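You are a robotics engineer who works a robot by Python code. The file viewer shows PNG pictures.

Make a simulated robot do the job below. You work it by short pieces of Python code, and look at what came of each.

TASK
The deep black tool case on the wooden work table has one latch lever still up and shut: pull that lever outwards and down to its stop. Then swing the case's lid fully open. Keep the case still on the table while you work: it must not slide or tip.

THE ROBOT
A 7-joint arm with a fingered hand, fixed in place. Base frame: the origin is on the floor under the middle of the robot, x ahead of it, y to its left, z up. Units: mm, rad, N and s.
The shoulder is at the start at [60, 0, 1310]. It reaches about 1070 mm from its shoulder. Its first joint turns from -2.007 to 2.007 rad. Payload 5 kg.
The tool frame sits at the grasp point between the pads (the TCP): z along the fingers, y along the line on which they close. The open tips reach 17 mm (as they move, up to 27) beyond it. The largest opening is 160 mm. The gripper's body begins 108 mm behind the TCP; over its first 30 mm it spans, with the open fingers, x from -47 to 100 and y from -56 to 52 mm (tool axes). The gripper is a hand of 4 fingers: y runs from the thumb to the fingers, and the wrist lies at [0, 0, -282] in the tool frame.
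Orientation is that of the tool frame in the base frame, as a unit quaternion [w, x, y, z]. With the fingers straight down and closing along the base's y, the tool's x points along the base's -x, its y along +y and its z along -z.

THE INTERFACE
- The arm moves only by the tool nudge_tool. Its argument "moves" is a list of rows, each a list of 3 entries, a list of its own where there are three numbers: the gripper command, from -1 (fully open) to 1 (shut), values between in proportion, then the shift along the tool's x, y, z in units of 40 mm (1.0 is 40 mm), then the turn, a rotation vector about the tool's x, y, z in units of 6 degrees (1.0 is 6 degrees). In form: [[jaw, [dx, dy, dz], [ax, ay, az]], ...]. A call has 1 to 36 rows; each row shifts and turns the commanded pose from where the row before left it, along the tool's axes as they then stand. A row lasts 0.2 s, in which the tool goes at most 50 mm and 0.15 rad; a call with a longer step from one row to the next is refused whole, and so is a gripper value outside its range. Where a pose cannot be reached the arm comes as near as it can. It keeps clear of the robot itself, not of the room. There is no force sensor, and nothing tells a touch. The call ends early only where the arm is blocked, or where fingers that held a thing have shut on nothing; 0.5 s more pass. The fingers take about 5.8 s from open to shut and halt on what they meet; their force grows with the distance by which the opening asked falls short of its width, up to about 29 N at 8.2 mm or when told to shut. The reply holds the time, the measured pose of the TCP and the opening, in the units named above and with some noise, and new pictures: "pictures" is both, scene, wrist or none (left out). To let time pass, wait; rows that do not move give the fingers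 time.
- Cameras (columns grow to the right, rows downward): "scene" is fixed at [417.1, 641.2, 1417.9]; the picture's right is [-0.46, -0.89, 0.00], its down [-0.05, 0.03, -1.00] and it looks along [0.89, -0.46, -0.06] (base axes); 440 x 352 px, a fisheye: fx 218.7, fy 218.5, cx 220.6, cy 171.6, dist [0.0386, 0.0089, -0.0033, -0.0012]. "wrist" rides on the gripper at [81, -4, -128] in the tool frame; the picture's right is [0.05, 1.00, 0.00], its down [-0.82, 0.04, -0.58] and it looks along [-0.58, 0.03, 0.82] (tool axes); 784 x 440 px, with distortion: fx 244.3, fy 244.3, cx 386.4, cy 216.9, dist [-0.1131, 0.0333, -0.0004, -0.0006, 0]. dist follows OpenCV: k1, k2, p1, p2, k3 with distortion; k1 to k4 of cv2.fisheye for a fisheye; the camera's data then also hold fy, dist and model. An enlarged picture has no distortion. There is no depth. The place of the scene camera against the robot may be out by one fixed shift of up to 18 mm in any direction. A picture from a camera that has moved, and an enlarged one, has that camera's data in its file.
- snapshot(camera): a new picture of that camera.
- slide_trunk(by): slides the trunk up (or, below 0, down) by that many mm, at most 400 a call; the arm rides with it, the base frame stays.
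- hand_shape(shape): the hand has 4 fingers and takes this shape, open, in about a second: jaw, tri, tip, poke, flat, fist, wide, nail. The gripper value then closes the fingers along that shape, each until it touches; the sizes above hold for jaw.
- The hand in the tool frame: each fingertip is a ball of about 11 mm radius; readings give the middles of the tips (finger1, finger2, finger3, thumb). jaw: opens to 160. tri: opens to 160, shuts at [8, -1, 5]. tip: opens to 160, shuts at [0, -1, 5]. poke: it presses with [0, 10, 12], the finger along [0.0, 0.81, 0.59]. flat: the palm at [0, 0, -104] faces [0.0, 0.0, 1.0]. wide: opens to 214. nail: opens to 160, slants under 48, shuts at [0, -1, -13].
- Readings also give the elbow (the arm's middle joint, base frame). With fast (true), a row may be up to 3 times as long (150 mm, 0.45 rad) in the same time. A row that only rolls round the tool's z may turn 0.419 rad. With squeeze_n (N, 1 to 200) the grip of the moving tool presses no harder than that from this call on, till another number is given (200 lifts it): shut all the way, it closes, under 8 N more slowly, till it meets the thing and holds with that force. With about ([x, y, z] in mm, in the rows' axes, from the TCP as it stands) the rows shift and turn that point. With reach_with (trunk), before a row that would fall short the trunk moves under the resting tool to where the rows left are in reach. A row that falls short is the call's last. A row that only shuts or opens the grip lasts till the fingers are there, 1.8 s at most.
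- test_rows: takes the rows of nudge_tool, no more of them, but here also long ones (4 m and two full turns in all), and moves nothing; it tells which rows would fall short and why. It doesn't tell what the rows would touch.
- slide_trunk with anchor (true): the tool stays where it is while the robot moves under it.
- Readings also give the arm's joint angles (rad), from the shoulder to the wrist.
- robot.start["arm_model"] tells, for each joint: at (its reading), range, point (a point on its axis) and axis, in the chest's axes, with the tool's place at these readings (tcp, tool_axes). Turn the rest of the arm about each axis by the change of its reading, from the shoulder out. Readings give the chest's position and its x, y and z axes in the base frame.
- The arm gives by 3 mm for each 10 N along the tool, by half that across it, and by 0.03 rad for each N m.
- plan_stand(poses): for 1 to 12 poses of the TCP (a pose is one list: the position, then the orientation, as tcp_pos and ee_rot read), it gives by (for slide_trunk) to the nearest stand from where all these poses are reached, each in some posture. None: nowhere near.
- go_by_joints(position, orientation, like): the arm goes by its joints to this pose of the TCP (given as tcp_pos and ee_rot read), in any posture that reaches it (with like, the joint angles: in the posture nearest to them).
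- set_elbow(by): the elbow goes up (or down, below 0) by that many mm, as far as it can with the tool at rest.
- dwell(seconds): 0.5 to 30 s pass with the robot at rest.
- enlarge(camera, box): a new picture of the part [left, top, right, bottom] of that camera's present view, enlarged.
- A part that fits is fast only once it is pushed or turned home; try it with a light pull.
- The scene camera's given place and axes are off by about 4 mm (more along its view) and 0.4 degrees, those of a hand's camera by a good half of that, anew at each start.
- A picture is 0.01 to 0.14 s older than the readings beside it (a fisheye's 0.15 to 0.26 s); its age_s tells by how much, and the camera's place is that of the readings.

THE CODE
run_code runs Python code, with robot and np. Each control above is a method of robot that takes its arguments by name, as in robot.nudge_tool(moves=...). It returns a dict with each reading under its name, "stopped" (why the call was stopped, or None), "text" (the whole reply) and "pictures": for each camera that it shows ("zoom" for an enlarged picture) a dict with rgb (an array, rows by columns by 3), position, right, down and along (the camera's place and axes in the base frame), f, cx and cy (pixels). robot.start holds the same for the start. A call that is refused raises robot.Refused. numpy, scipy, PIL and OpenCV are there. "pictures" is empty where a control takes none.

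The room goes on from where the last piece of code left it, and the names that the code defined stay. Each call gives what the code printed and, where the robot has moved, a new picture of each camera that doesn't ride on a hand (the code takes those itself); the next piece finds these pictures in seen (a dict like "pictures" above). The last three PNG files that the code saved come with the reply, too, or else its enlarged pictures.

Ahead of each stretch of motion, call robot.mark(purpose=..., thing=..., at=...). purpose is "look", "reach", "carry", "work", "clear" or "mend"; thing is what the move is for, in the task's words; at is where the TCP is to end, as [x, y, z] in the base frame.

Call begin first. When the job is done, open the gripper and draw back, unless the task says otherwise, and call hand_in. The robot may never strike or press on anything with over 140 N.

Request:
begin()

```text
The code runs in /workdir/runs/start0.
t: 0.0
tcp_pos: [422.0, 285.4, 1242.1]
ee_rot: [0.0, -0.001, 1.0, 0.0]
finger_gap: 160.4
shape: jaw
fingertips: [[30.2, 89.8, 6.3], [0.1, 89.9, 7.6], [-30.4, 90.0, 7.4], [0.0, -92.5, 4.7]]
joint angles: [-0.538, 0.159, 0.143, 1.932, -0.368, 1.237, -1.22]
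elbow: [141.2, 53.9, 1686.0]
trunk travel left (down, up): [-919.0, 71.0]
chest position: [0.9, -0.7, 1308.7]
chest axes: [[1.0, 0.0, 0.0], [0.0, 1.0, -0.0002], [0.0, 0.0002, 1.0]]
at 0 s; pictures: scene
```

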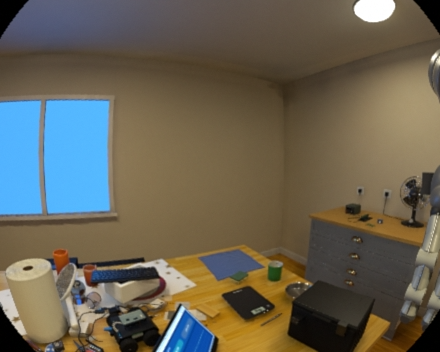

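```python
from PIL import Image
import json
print(robot.start.keys())
print(robot.start['arm_model'])
def save(p,name,scale=1):
    im=Image.fromarray(p['rgb'])
    if scale!=1: im=im.resize((int(im.width*scale),int(im.height*scale)),Image.LANCZOS)
    im.save(name)
def info(p): return {k:v for k,v in p.items() if k!='rgb'}
r=robot.snapshot(camera='wrist'); w0=r['pictures']['wrist']; save(w0,'w0.png',1.5); print(info(w0))
r=robot.enlarge(camera='scene',box=[270,260,400,352]); z0=r['pictures']['zoom']; save(z0,'z0.png'); print(info(z0),z0['rgb'].shape)
r=robot.snapshot(camera='scene'); s0=r['pictures']['scene']; save(s0,'s0.png',2.5); print(info(s0))
```

```text
dict_keys(['stopped', 'text', 't', 'tcp_pos', 'ee_rot', 'finger_gap', 'shape', 'fingertips', 'joint angles', 'elbow', 'trunk travel left (down, up)', 'chest position', 'chest axes', 'pictures', 'arm_model'])
{'at': [-0.53704, 0.15865, 0.14347, 1.93278, -0.36792, 1.23691, -1.22086], 'range': [[-1.95477, 1.95477], [-0.31416, 2.70526], [-2.56563, 2.56563], [0.03491, 2.56563], [-2.86234, 2.86234], [-2.86234, 2.86234], [-3.00197, 3.00197]], 'point': [[60.0, -0.2, -99.9], [60.0, -0.2, 0.1], [75.7, 9.2, 114.7], [142.8, 55.6, 375.9], [242.7, 137.0, 347.9], [421.5, 285.1, 215.4], [421.5, 285.1, 145.4]], 'axis': [[0.0, 0.0002, -1.0], [-0.5116, 0.8592, 0.0001], [0.1357, 0.0807, 0.9875], [-0.6277, 0.7781, 0.0227], [0.6688, 0.554, -0.4958], [-0.2967, 0.8136, -0.5], [0.0, 0.0002, -1.0]], 'slides': [False, False, False, False, False, False, False], 'tcp': [421.5, 285.2, -66.4], 'tool_axes': [[-1.0, 0.0003, 0.0], [0.0003, 1.0, 0.0002], [0.0, 0.0002, -1.0]]}
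{'position': array([ 341.,  282., 1372.]), 'right': array([-5.180e-02,  9.987e-01, -4.000e-04]), 'down': array([0.8151, 0.0425, 0.5777]), 'along': array([ 0.577 ,  0.0295, -0.8162]), 'f': 244.3, 'cx': 386.4, 'cy': 216.9, 'fy': 244.3, 'dist': array([-0.1131,  0.0333, -0.0004, -0.0006,  0.    ]), 'model': 'radial', 'age_s': 0.018}
{'position': array([ 417.1,  641.2, 1417.9]), 'right': array([-0.4568, -0.8896,  0.    ]), 'down': array([-0.0512,  0.0263, -0.9983]), 'along': array([ 0.8881, -0.456 , -0.0575]), 'f': 377.5, 'cx': -91.2, 'cy': -128.9, 'age_s': 0.186} (440, 440, 3)
{'position': array([ 417.1,  641.2, 1417.9]), 'right': array([-0.4568, -0.8896,  0.    ]), 'down': array([-0.0512,  0.0263, -0.9983]), 'along': array([ 0.8881, -0.456 , -0.0575]), 'f': 218.7, 'cx': 220.6, 'cy': 171.6, 'fy': 218.5, 'dist': array([ 0.0386,  0.0089, -0.0033, -0.0012]), 'model': 'fisheye', 'age_s': 0.186}
at 0 s; pictures: w0.png, z0.png, s0.png
```

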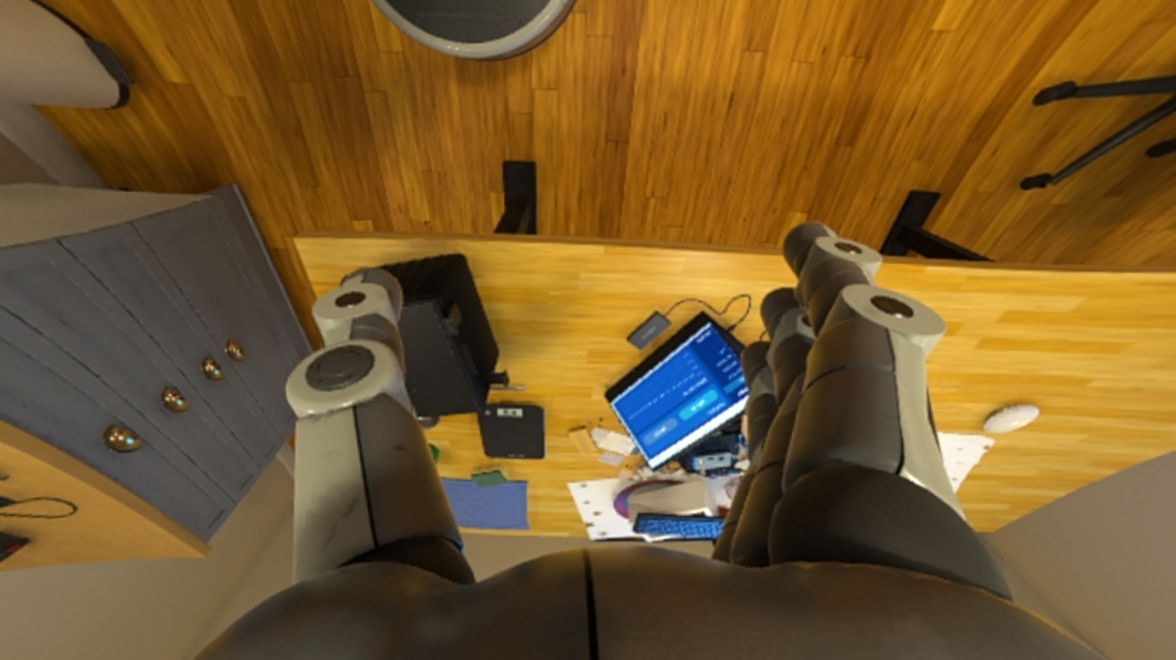

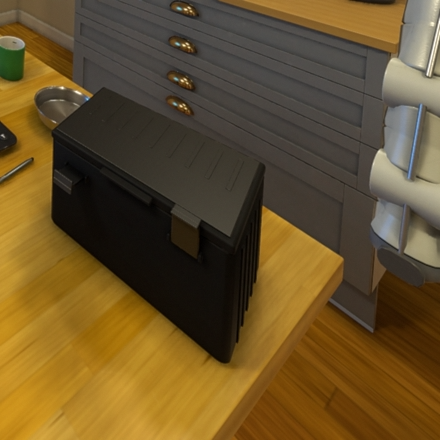

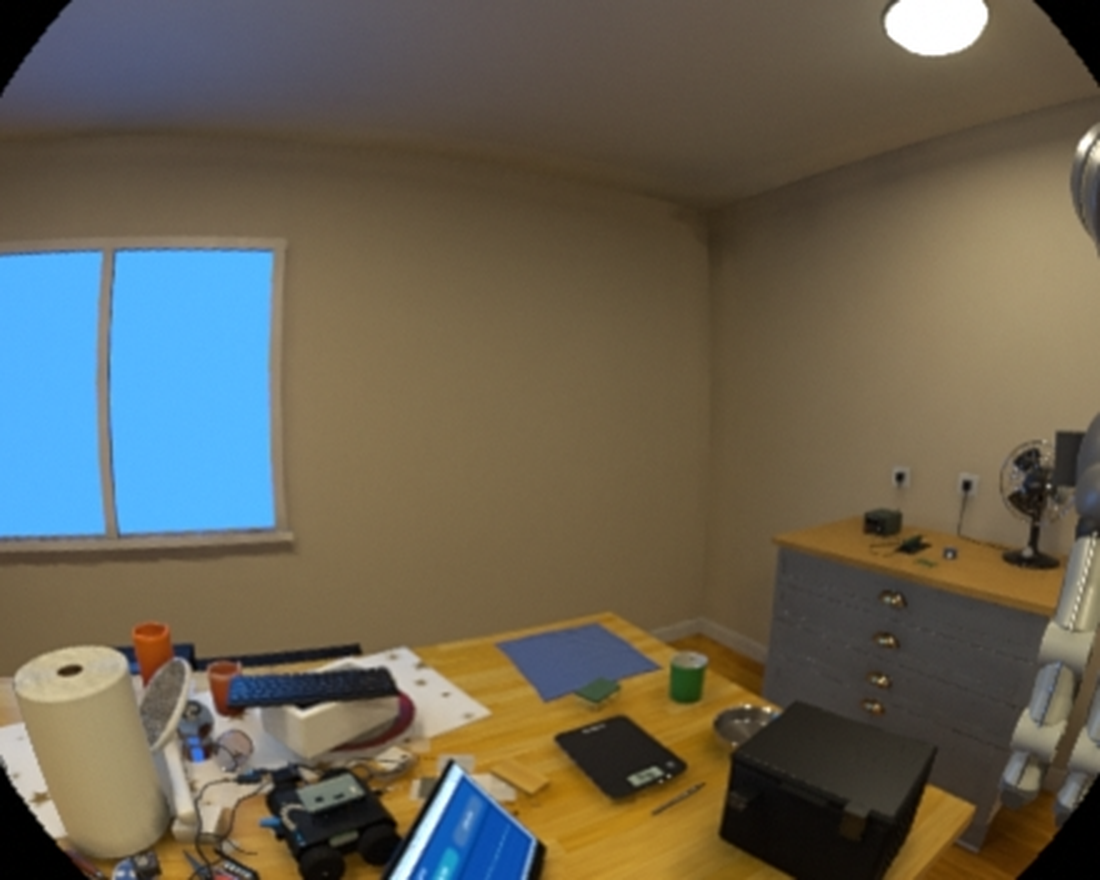

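```python
def gam(p,name,scale=2,g=0.5):
    a=(255*(p['rgb']/255.)**g).astype(np.uint8)
    im=Image.fromarray(a); im=im.resize((int(im.width*scale),int(im.height*scale)),Image.LANCZOS); im.save(name)
r=robot.enlarge(camera='scene',box=[285,275,380,352]); z1=r['pictures']['zoom']; gam(z1,'z1.png',2.5); print(info(z1),z1['rgb'].shape)
r=robot.enlarge(camera='wrist',box=[240,160,360,290]); z2=r['pictures']['zoom']; gam(z2,'z2.png',2); print(info(z2),z2['rgb'].shape)
r=robot.enlarge(camera='scene',box=[322,310,358,346]); z3=r['pictures']['zoom']; gam(z3,'z3.png',2); print(info(z3),z3['rgb'].shape)
```

```text
{'position': array([ 417.1,  641.2, 1417.9]), 'right': array([-0.4568, -0.8896,  0.    ]), 'down': array([-0.0512,  0.0263, -0.9983]), 'along': array([ 0.8881, -0.456 , -0.0575]), 'f': 528.1, 'cx': -171.6, 'cy': -264.0, 'age_s': 0.186} (440, 440, 3)
{'position': array([ 341.,  282., 1372.]), 'right': array([-5.180e-02,  9.987e-01, -4.000e-04]), 'down': array([0.8151, 0.0425, 0.5777]), 'along': array([ 0.577 ,  0.0295, -0.8162]), 'f': 794.5, 'cx': 684.6, 'cy': 193.4, 'age_s': 0.018} (443, 784, 3)
{'position': array([ 417.1,  641.2, 1417.9]), 'right': array([-0.4568, -0.8896,  0.    ]), 'down': array([-0.0512,  0.0263, -0.9983]), 'along': array([ 0.8881, -0.456 , -0.0575]), 'f': 1142.9, 'cx': -627.0, 'cy': -886.7, 'age_s': 0.186} (440, 440, 3)
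at 0 s; pictures: z1.png, z2.png, z3.png
```

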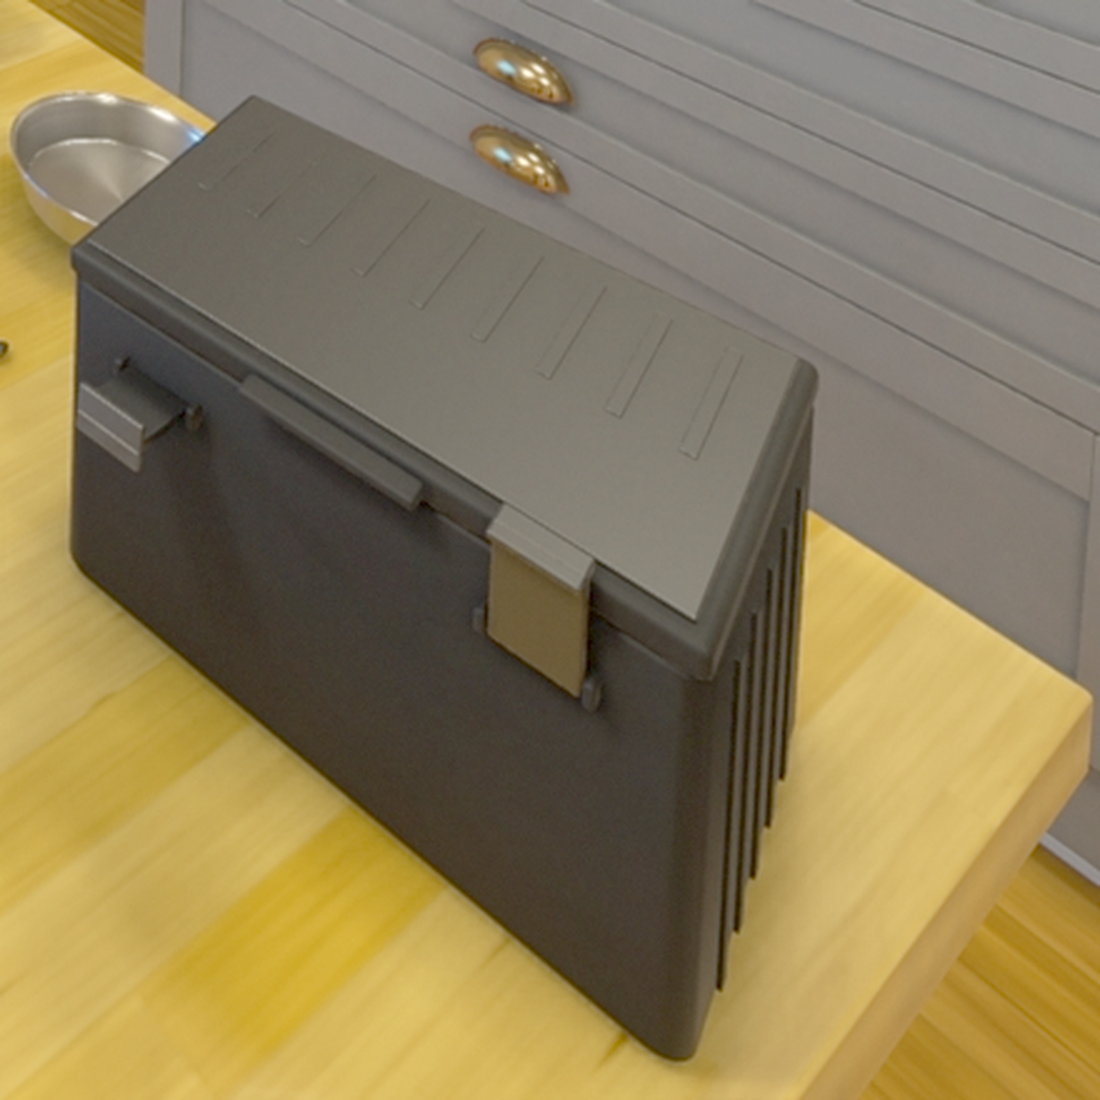

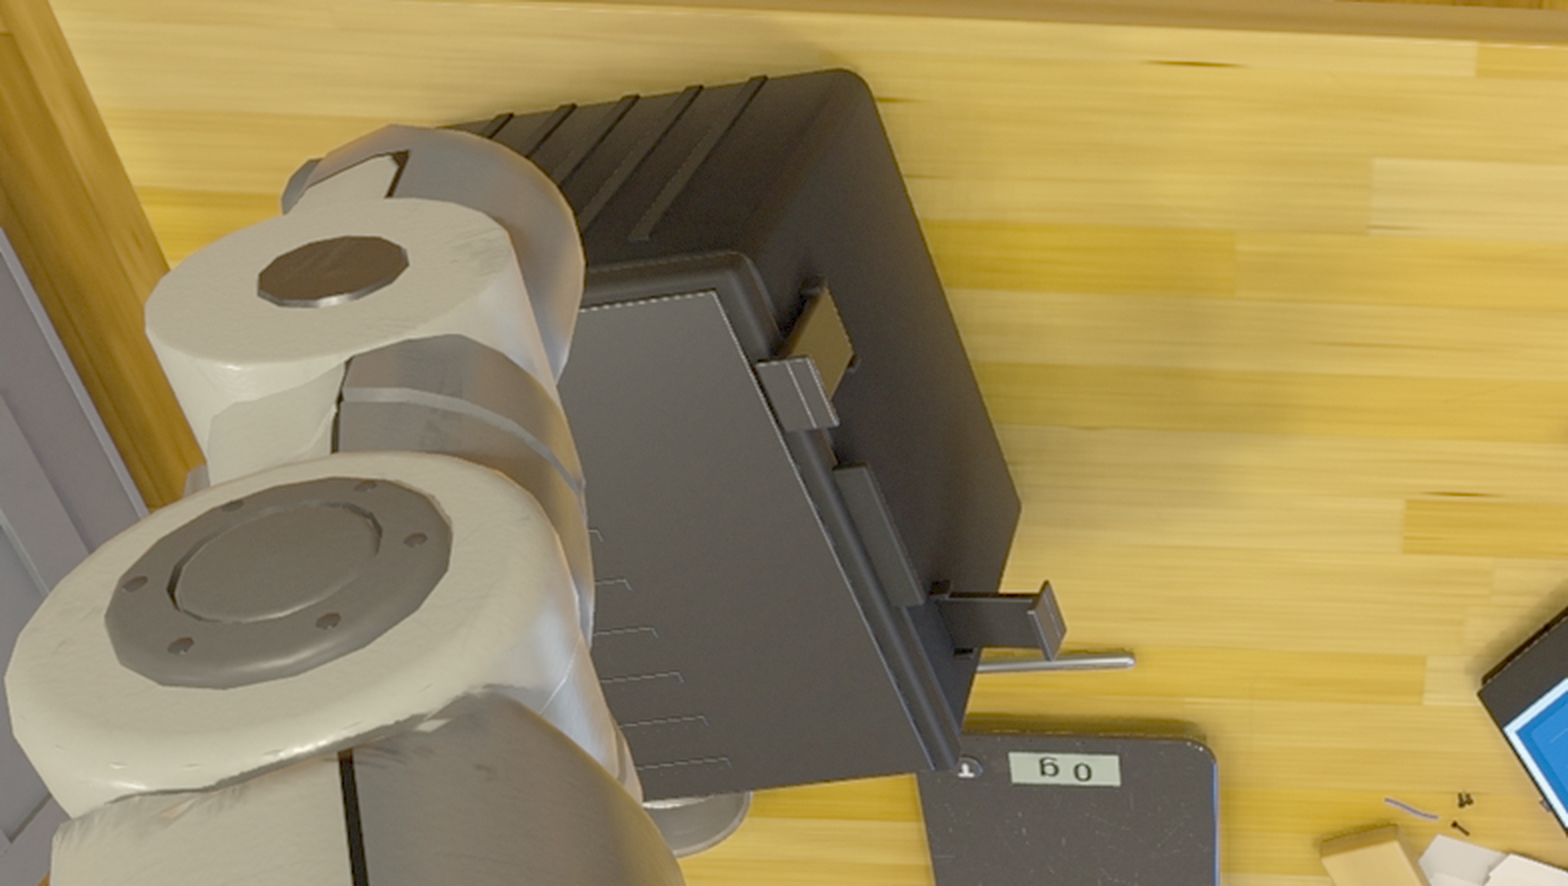

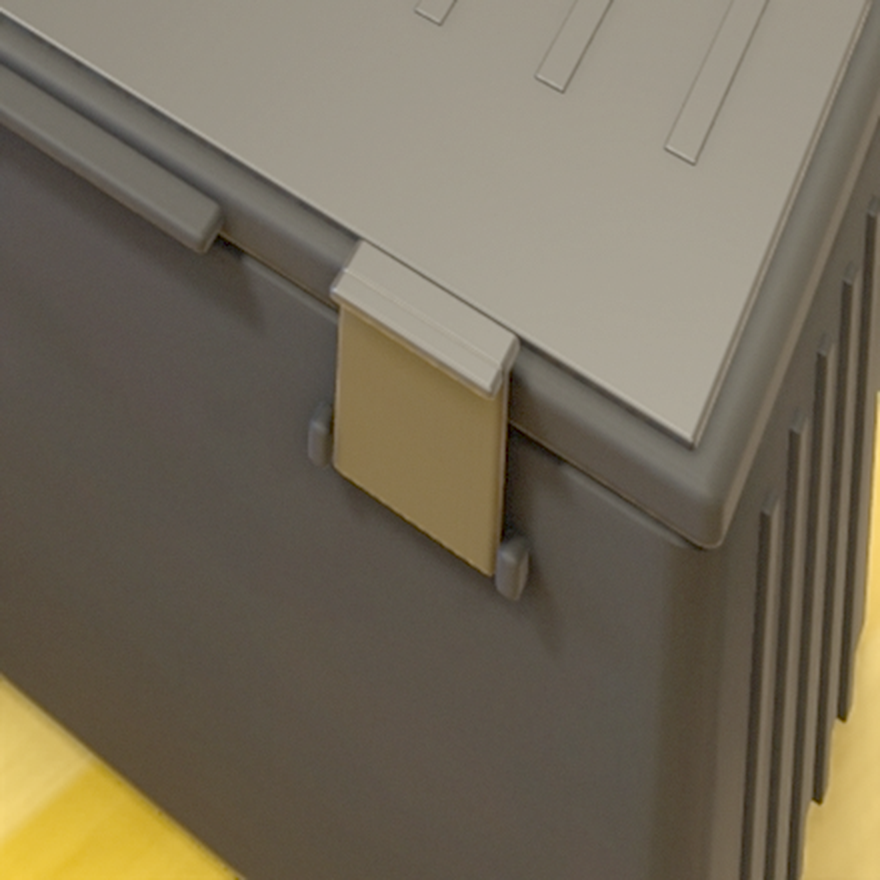

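```python
r=robot.enlarge(camera='wrist',box=[285,195,325,235]); z4=r['pictures']['zoom']; gam(z4,'z4.png',2); print(info(z4),z4['rgb'].shape)
r=robot.enlarge(camera='wrist',box=[305,235,345,280]); z5=r['pictures']['zoom']; gam(z5,'z5.png',2); print(info(z5),z5['rgb'].shape)
r=robot.enlarge(camera='scene',box=[286,296,322,332]); z6=r['pictures']['zoom']; gam(z6,'z6.png',2); print(info(z6),z6['rgb'].shape)
def ray(p,u,v,s=1):
    # u,v in the scaled picture
    u=(u+0.5)/s-0.5; v=(v+0.5)/s-0.5
    d=p['along']+p['right']*(u-p['cx'])/p['f']+p['down']*(v-p['cy'])/p['f']
    return np.array(p['position'],float),d/np.linalg.norm(d)
def tri(*rays):
    A=np.zeros((3,3));b=np.zeros(3)
    for o,d in rays:
        M=np.eye(3)-np.outer(d,d);A+=M;b+=M@o
    x=np.linalg.solve(A,b)
    return x.round(1),[round(float(np.linalg.norm(np.cross(x-o,d))),1) for o,d in rays]
def proj(p,X,s=1):
    d=np.array(X,float)-p['position']
    z=d@p['along']
    return np.array([(p['cx']+p['f']*(d@p['right'])/z+0.5)*s-0.5,(p['cy']+p['f']*(d@p['down'])/z+0.5)*s-0.5]).T
def onz(r_,z):
    o,d=r_; return (o+d*(z-o[2])/d[2]).round(1)
print('lid top near front',tri(ray(z1,696,620,2.5),ray(z2,714,291,2)))
print('lid top far front',tri(ray(z1,85,241,2.5),ray(z2,931,768,2)))
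print('latch hook inner near',tri(ray(z1,595,560,2.5),ray(z2,756,363,2)))
print('latch hook inner far',tri(ray(z1,503,503,2.5),ray(z2,785,431,2)))
print('latch tip outer near',tri(ray(z1,577,588,2.5),ray(z2,808,358,2)))
print('latch tip outer far',tri(ray(z1,487,533,2.5),ray(z2,838,424,2)))
print('latch bottom near',tri(ray(z1,579,697,2.5),ray(z2,826,287,2)))
print('latch bottom far',tri(ray(z1,488,634,2.5),ray(z2,853,352,2)))
print('lip near outer',tri(ray(z1,412,500,2.5),ray(z2,866,467,2)))
print('lip far outer',tri(ray(z1,240,388,2.5),ray(z2,925,603,2)))
print('bottom corner',tri(ray(z1,680,1060,2.5),ray(z2,858,73,2)))
```

```text
{'position': array([ 341.,  282., 1372.]), 'right': array([-5.180e-02,  9.987e-01, -4.000e-04]), 'down': array([0.8151, 0.0425, 0.5777]), 'along': array([ 0.577 ,  0.0295, -0.8162]), 'f': 2280.0, 'cx': 1163.0, 'cy': 239.6, 'age_s': 0.018} (443, 784, 3)
{'position': array([ 341.,  282., 1372.]), 'right': array([-5.180e-02,  9.987e-01, -4.000e-04]), 'down': array([0.8151, 0.0425, 0.5777]), 'along': array([ 0.577 ,  0.0295, -0.8162]), 'f': 2280.0, 'cx': 973.5, 'cy': -163.3, 'age_s': 0.018} (443, 784, 3)
{'position': array([ 417.1,  641.2, 1417.9]), 'right': array([-0.4568, -0.8896,  0.    ]), 'down': array([-0.0512,  0.0263, -0.9983]), 'along': array([ 0.8881, -0.456 , -0.0575]), 'f': 1472.2, 'cx': -472.1, 'cy': -955.8, 'age_s': 0.186} (440, 440, 3)
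lid top near front (array([626.7,  82.3, 933.7]), [2.6, 2.6])
lid top far front (array([859.4, 126.3, 929.8]), [3.4, 3.4])
latch hook inner near (array([653.8,  91.7, 935.5]), [2.9, 2.9])
latch hook inner far (array([683. ,  96.3, 934.2]), [2.9, 2.9])
latch tip outer near (array([651.2, 109.3, 935.3]), [3.0, 3.0])
latch tip outer far (array([678.7, 115.1, 934.5]), [2.9, 2.9])
latch bottom near (array([652.1, 102.3, 888.8]), [2.8, 2.8])
latch bottom far (array([680.4, 107.9, 888.4]), [2.9, 2.9])
lip near outer (array([703.6, 119.5, 927.2]), [3.3, 3.3])
lip far outer (array([768.8, 133.3, 927.5]), [3.5, 3.5])
bottom corner (array([622.6,  87.3, 772.4]), [2.7, 2.7])
at 0 s; pictures: z4.png, z5.png, z6.png
```

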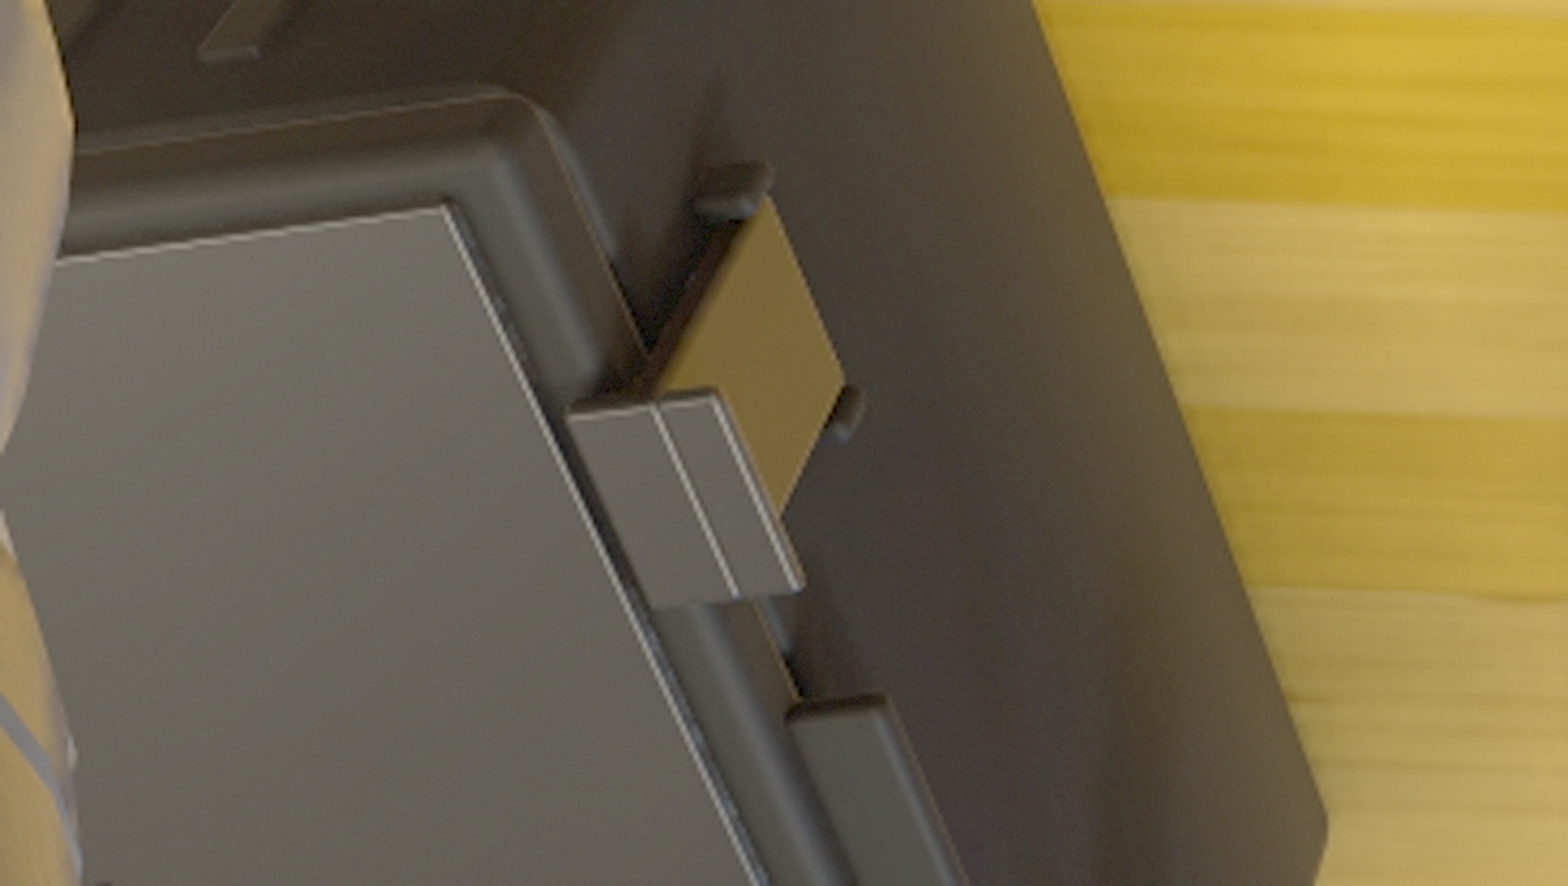

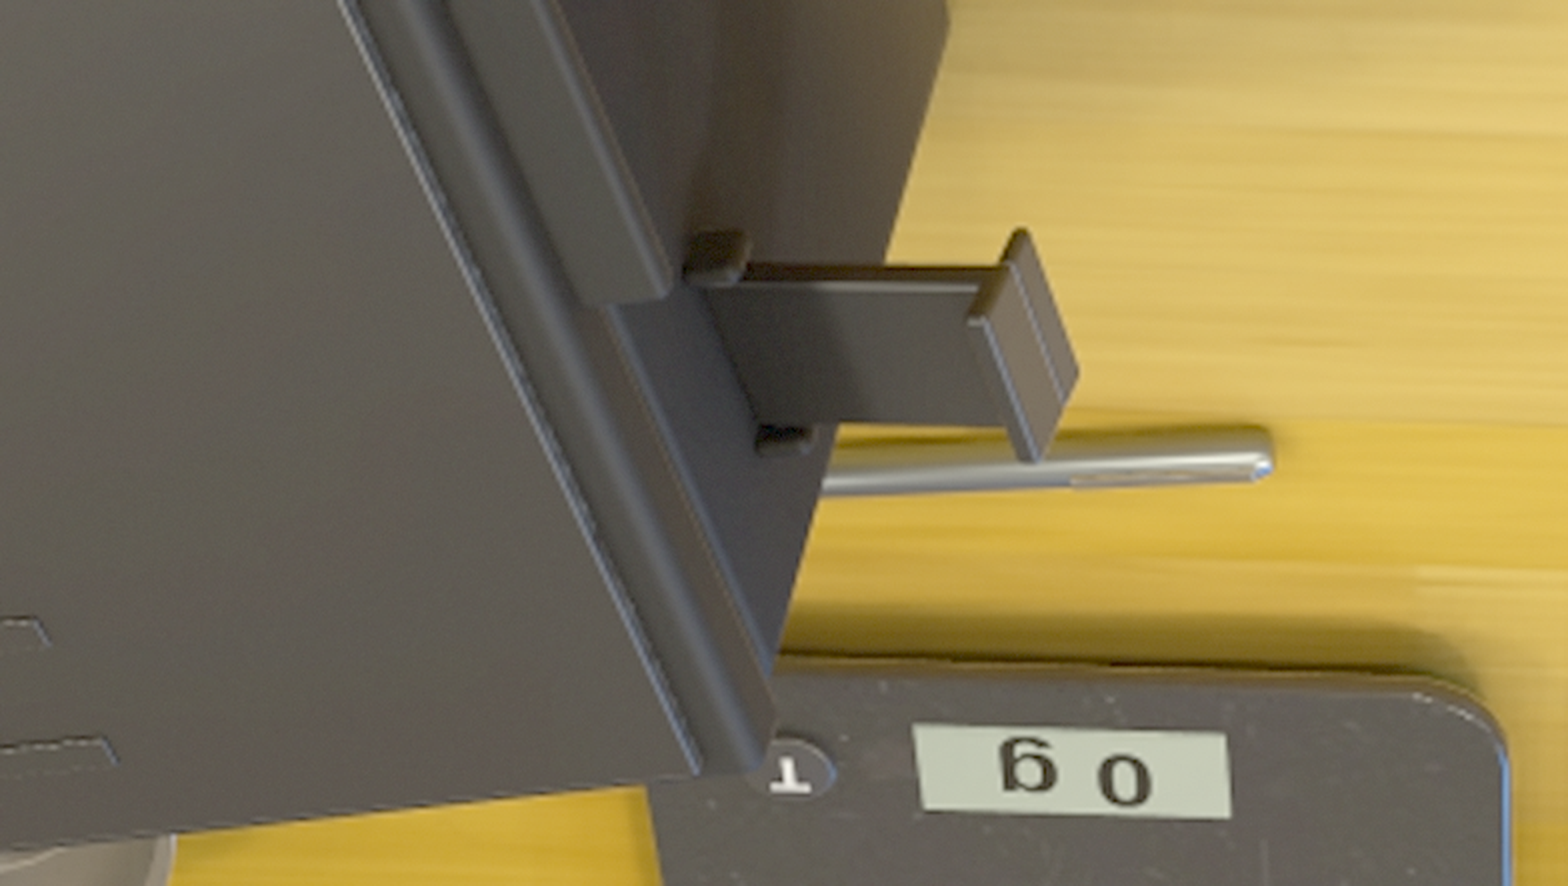

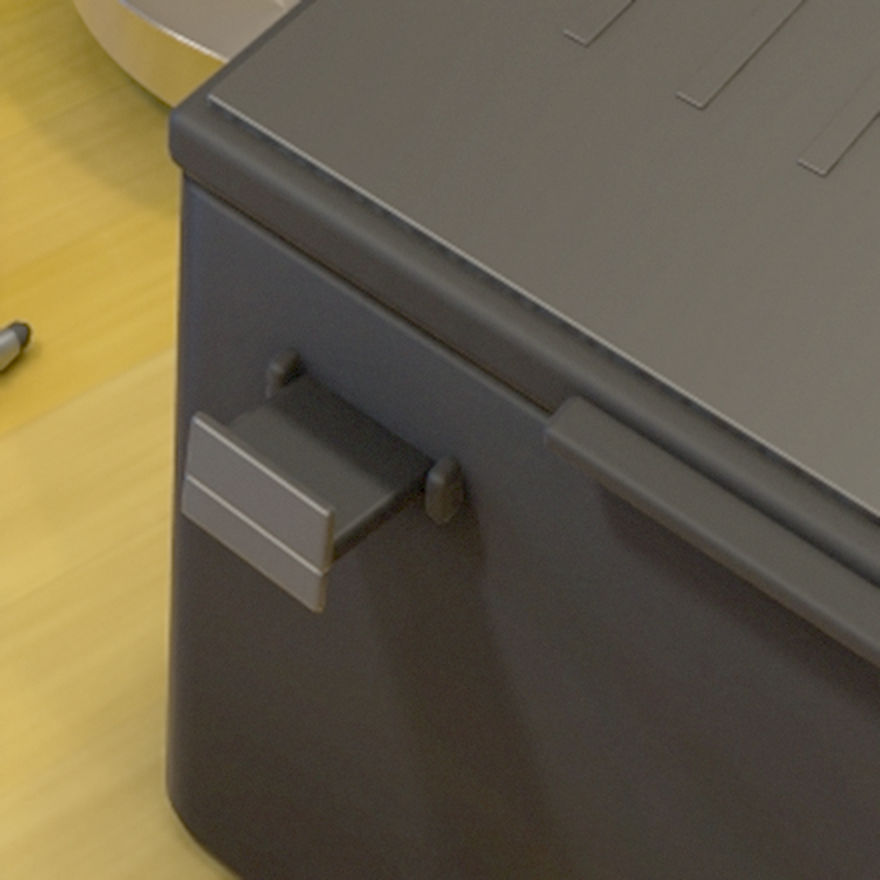

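```python
r=robot.enlarge(camera='scene',box=[385,230,440,340]); z7=r['pictures']['zoom']; gam(z7,'z7.png',2,0.7); print(info(z7),z7['rgb'].shape)
r=robot.enlarge(camera='wrist',box=[380,130,660,380]); z8=r['pictures']['zoom']; gam(z8,'z8.png',2,0.6); print(info(z8),z8['rgb'].shape)
r=robot.enlarge(camera='scene',box=[130,250,300,352]); z9=r['pictures']['zoom']; gam(z9,'z9.png',2.5,0.7); print(info(z9),z9['rgb'].shape)
for n_,uv in dict(back_near=(800,360),back_far=(254,97),front_far=(85,241),front_near=(696,620)).items():
    print(n_,onz(ray(z1,*uv,2.5),932))
```

```text
{'position': array([ 417.1,  641.2, 1417.9]), 'right': array([-0.4568, -0.8896,  0.    ]), 'down': array([-0.0512,  0.0263, -0.9983]), 'along': array([ 0.8881, -0.456 , -0.0575]), 'f': 242.5, 'cx': -80.1, 'cy': -80.1, 'age_s': 0.186} (440, 440, 3)
{'position': array([ 341.,  282., 1372.]), 'right': array([-5.180e-02,  9.987e-01, -4.000e-04]), 'down': array([0.8151, 0.0425, 0.5777]), 'along': array([ 0.577 ,  0.0295, -0.8162]), 'f': 392.2, 'cx': 153.7, 'cy': 154.2, 'age_s': 0.018} (443, 784, 3)
{'position': array([ 417.1,  641.2, 1417.9]), 'right': array([-0.4568, -0.8896,  0.    ]), 'down': array([-0.0512,  0.0263, -0.9983]), 'along': array([ 0.8881, -0.456 , -0.0575]), 'f': 424.1, 'cx': 236.1, 'cy': -94.8, 'age_s': 0.186} (440, 440, 3)
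back_near [ 665.6 -100.   932. ]
back_far [897.9 -54.2 932. ]
front_far [861.8 125.2 932. ]
front_near [630.2  77.9 932. ]
at 0 s; pictures: z7.png, z8.png, z9.png
```

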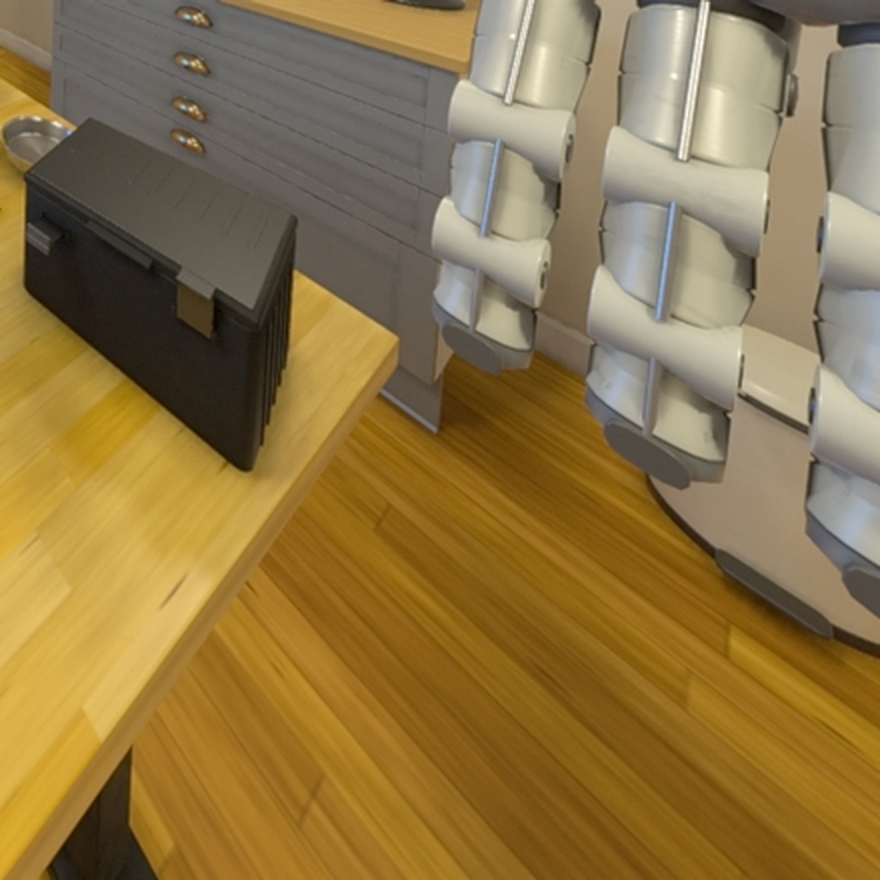

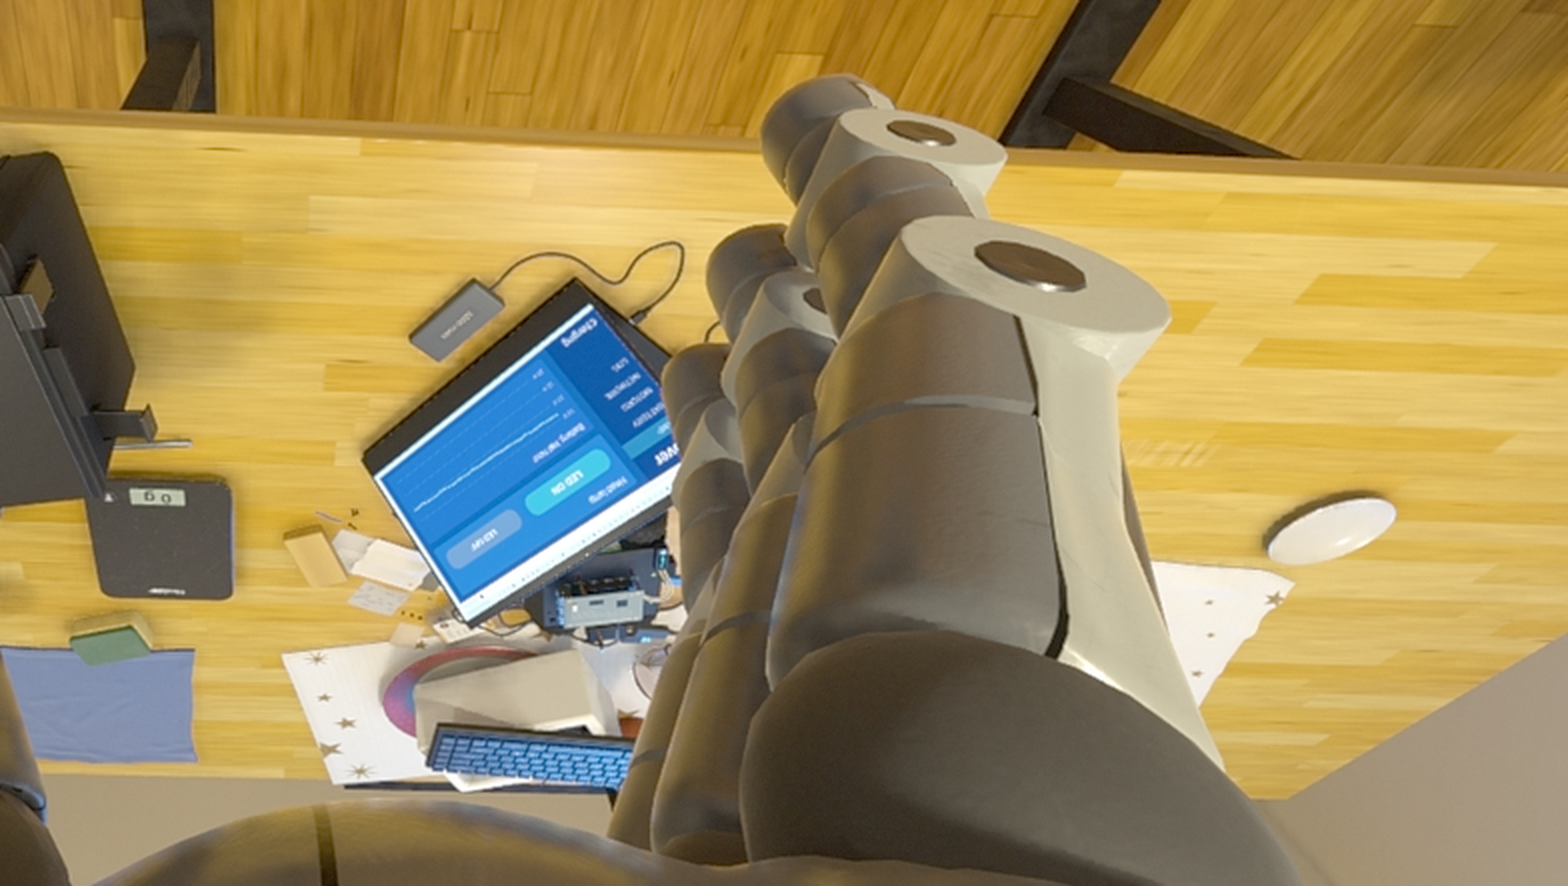

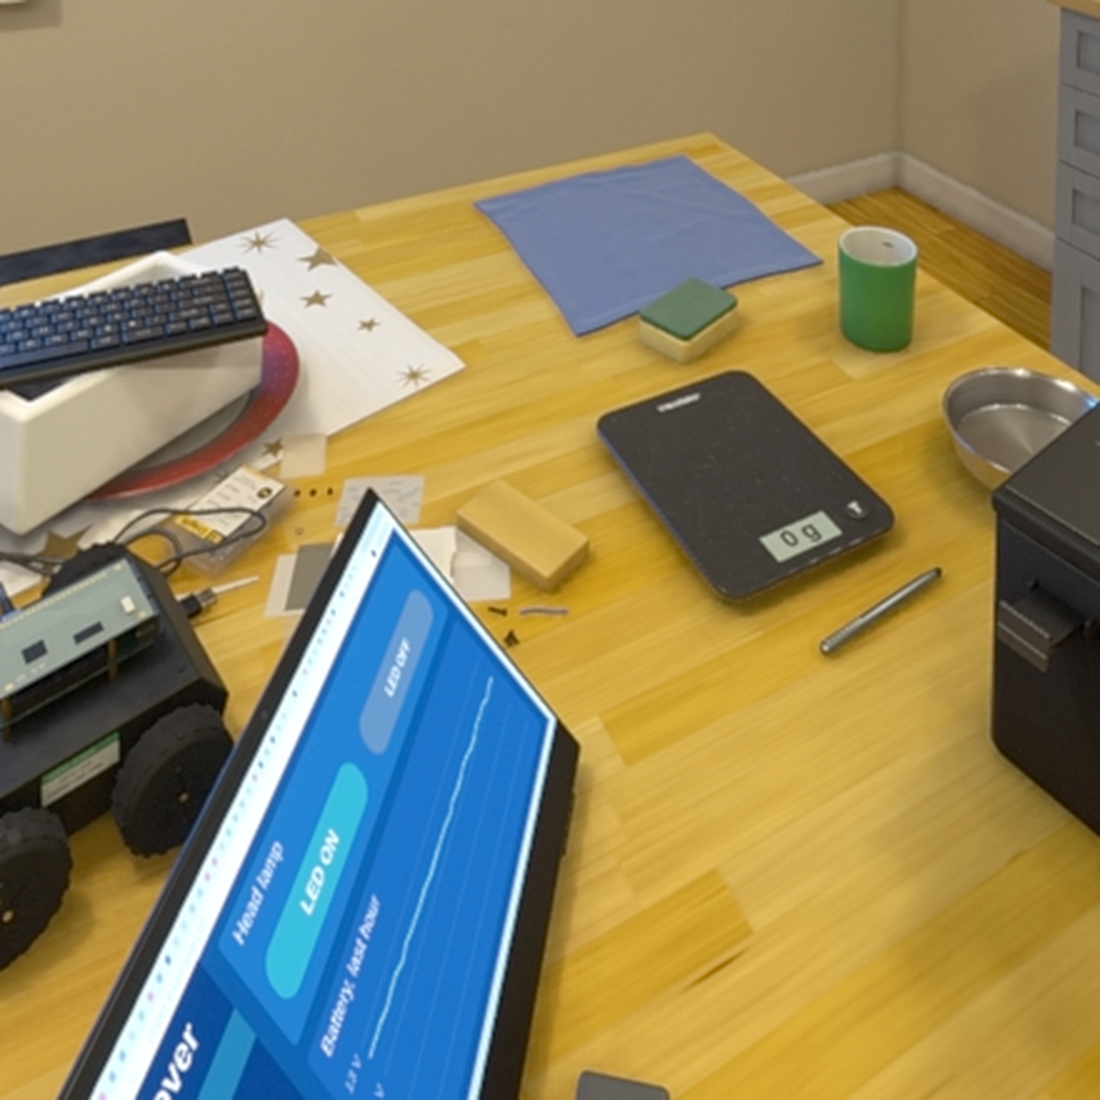

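```python
from scipy.spatial.transform import Rotation as Rot, Slerp
def q2R(q): return Rot.from_quat([q[1],q[2],q[3],q[0]]).as_matrix()
def R2q(R): 
    q=Rot.from_matrix(R).as_quat(); return [q[3],q[0],q[1],q[2]]
R0=np.array([[-1,0,0],[0,1,0],[0,0,-1.]])
cmd={'p':np.array([422.0,285.2,1242.3]),'R':R0.copy(),'j':-1.0}
def mkrows(poses):
    p,R=cmd['p'],cmd['R']; rows=[]
    for (p2,R2,j) in poses:
        d=R.T@(p2-p)/40.; a=Rot.from_matrix(R.T@R2).as_rotvec()/np.radians(6)
        rows.append([float(j),[float(x) for x in d],[float(x) for x in a]]); p,R=p2,R2
    return rows
def show(r):
    for k in ['stopped','t','tcp_pos','ee_rot','finger_gap','fingertips','joint angles','elbow','chest position']:
        print(k,np.array(r[k]).tolist() if r.get(k) is not None else None)
def go(poses,**kw):
    rows=mkrows(poses)
    r=robot.nudge_tool(moves=rows,**kw)
    cmd['p'],cmd['R'],cmd['j']=np.array(poses[-1][0]),poses[-1][1],poses[-1][2]
    show(r); print('cmd',cmd['p'].round(1),'err',(np.array(r['tcp_pos'])-cmd['p']).round(1),np.degrees(Rot.from_matrix(q2R(r['ee_rot'])@cmd['R'].T).as_rotvec()).round(2))
    return r
def ease(n): 
    t=np.arange(1,n+1)/n; return t*t*(3-2*t)
tgt=np.array([669.3,181.5,1002.])
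P0=cmd['p']; C=tgt+np.array([-40,16,130.])
poses=[((1-s)**2*P0+2*s*(1-s)*C+s*s*tgt,R0,-1) for s in ease(14)]
rows=mkrows(poses); print(max(np.linalg.norm(x[1])*40 for x in rows))
t=robot.test_rows(moves=rows); print(t['text'])
```

```text
40.90979449202098
every row is in reach
fingertips at the last pose, as now bent (base frame): [[639.0, 272.0, 996.0], [669.0, 272.0, 996.0], [699.0, 272.0, 996.0], [669.0, 90.0, 999.0]]
at 0 s; pictures: scene
```

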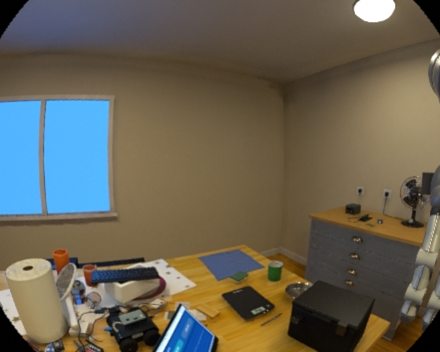

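```python
robot.mark(purpose='reach',thing='latch lever',at=[float(x) for x in tgt])
r=go(poses,pictures='wrist'); rA=r
w1=r['pictures']['wrist']; gam(w1,'w1.png',2,0.6); print(info(w1))
r=robot.enlarge(camera='scene',box=[285,255,395,352]); a1=r['pictures']['zoom']; gam(a1,'a1.png',2.5); print(info(a1))
```

```text
stopped None
t 3.2
tcp_pos [667.8, 180.9, 1003.7]
ee_rot [-0.001, -0.001, 1.0, 0.0]
finger_gap 160.4
fingertips [[29.5, 90.0, 5.8], [0.4, 90.0, 6.3], [-29.7, 89.6, 6.0], [0.0, -92.5, 4.7]]
joint angles [-0.246, 0.878, 0.065, 1.452, -0.321, 0.949, -1.487]
elbow [375.0, 81.4, 1524.6]
chest position [1.0, -0.8, 1308.7]
cmd [ 669.3  181.5 1002. ] err [-1.5 -0.6  1.7] [0.   0.11 0.11]
{'position': array([ 587.2,  177.6, 1131.3]), 'right': array([-5.130e-02,  9.987e-01,  8.000e-04]), 'down': array([0.8157, 0.0415, 0.5771]), 'along': array([ 0.5762,  0.0302, -0.8166]), 'f': 244.3, 'cx': 386.4, 'cy': 216.9, 'fy': 244.3, 'dist': array([-0.1131,  0.0333, -0.0004, -0.0006,  0.    ]), 'model': 'radial', 'age_s': 0.019}
{'position': array([ 417.1,  641.2, 1417.9]), 'right': array([-0.4568, -0.8896,  0.    ]), 'down': array([-0.0512,  0.0263, -0.9983]), 'along': array([ 0.8881, -0.456 , -0.0575]), 'f': 429.8, 'cx': -136.0, 'cy': -166.3, 'age_s': 0.187}
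at 3 s; pictures: scene, w1.png, a1.png
```

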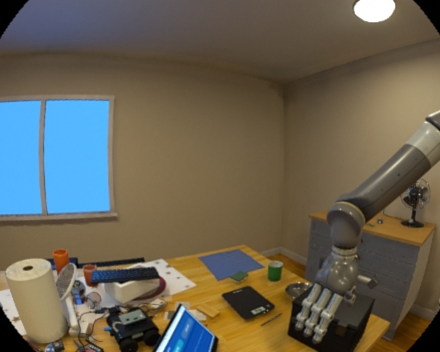

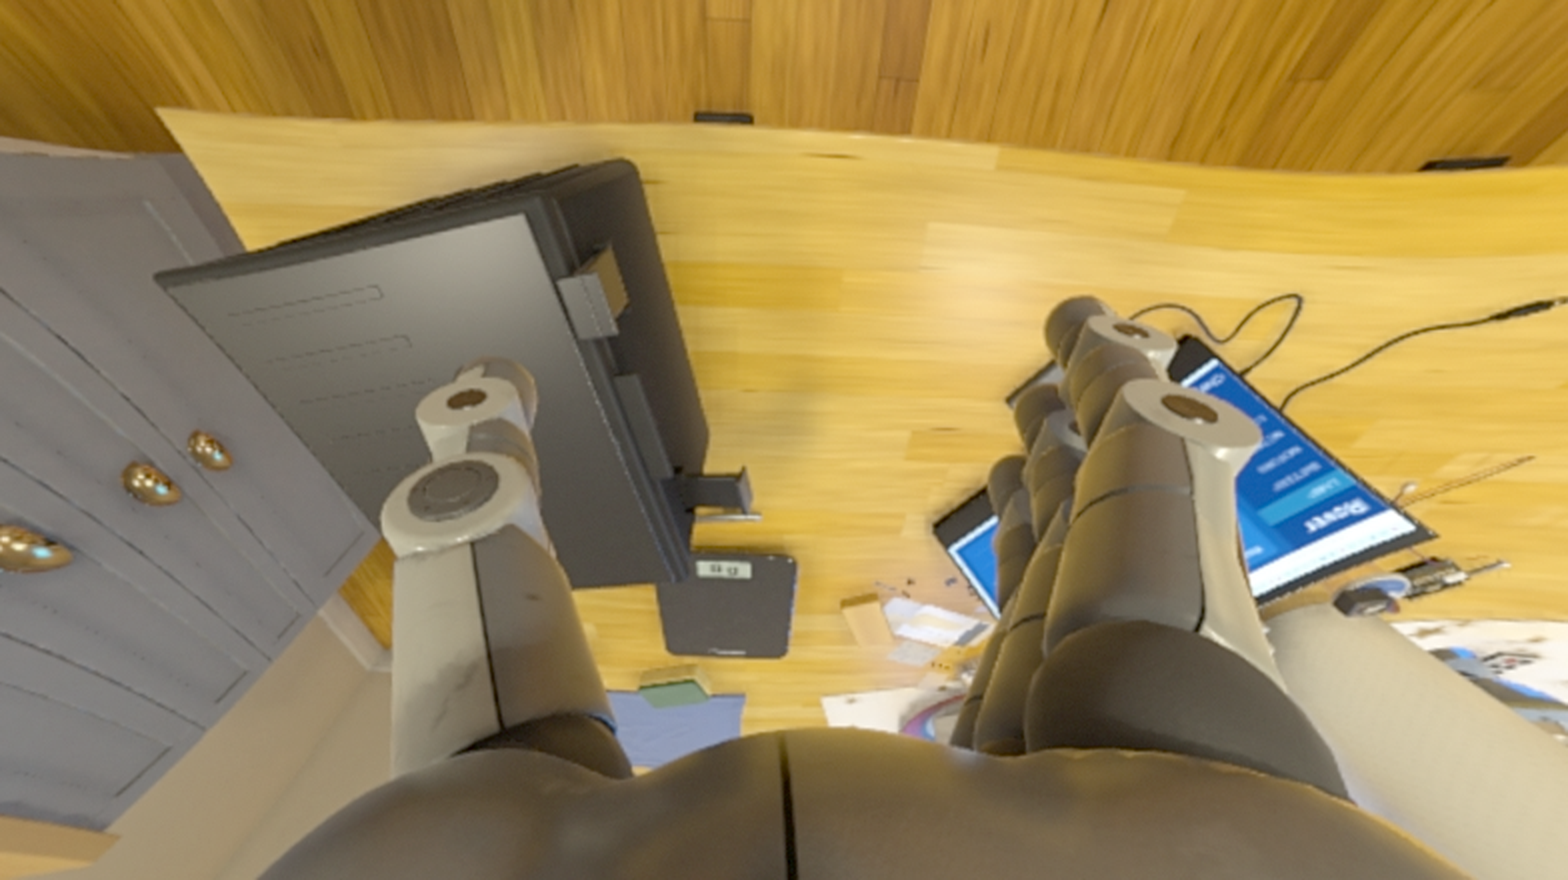

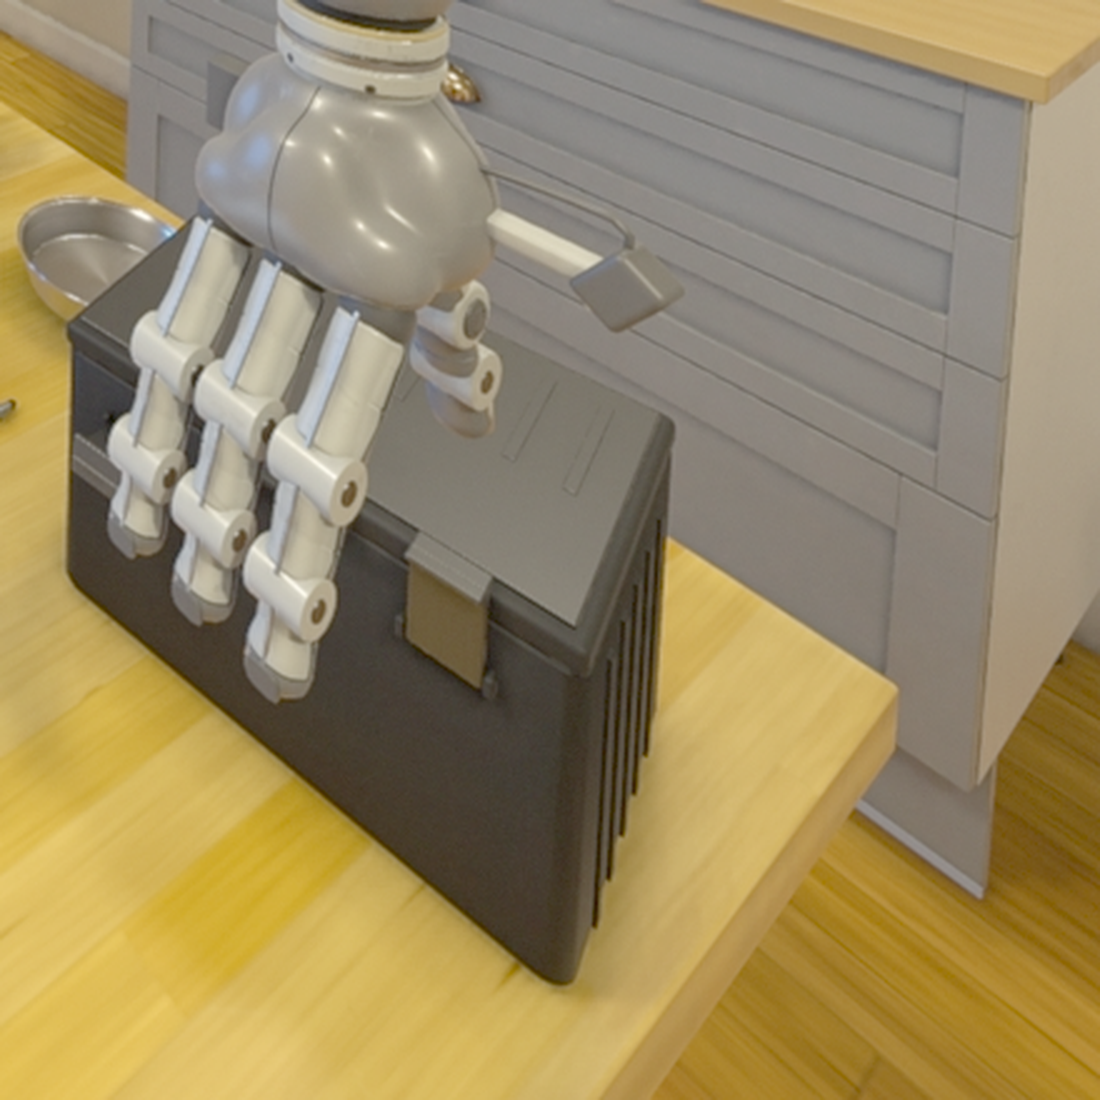

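```python
r=robot.enlarge(camera='wrist',box=[250,95,345,200]); b1=r['pictures']['zoom']; gam(b1,'b1.png',2); print(info(b1)); print(r['text'])
r=robot.enlarge(camera='wrist',box=[300,180,390,300]); b2=r['pictures']['zoom']; gam(b2,'b2.png',2); print(info(b2))
r=robot.enlarge(camera='wrist',box=[70,100,280,230]); b3=r['pictures']['zoom']; gam(b3,'b3.png',2); print(info(b3))
```

```text
{'position': array([ 587.2,  177.6, 1131.3]), 'right': array([-5.130e-02,  9.987e-01,  8.000e-04]), 'down': array([0.8157, 0.0415, 0.5771]), 'along': array([ 0.5762,  0.0302, -0.8166]), 'f': 965.1, 'cx': 759.4, 'cy': 510.2, 'age_s': 0.019}
3.95 times; it has an f, cx and cy of its own
{'position': array([ 587.2,  177.6, 1131.3]), 'right': array([-5.130e-02,  9.987e-01,  8.000e-04]), 'down': array([0.8157, 0.0415, 0.5771]), 'along': array([ 0.5762,  0.0302, -0.8166]), 'f': 881.8, 'cx': 545.2, 'cy': 135.1, 'age_s': 0.019}
{'position': array([ 587.2,  177.6, 1131.3]), 'right': array([-5.130e-02,  9.987e-01,  8.000e-04]), 'down': array([0.8157, 0.0415, 0.5771]), 'along': array([ 0.5762,  0.0302, -0.8166]), 'f': 761.5, 'cx': 1103.0, 'cy': 397.8, 'age_s': 0.019}
at 3 s; pictures: b1.png, b2.png, b3.png
```

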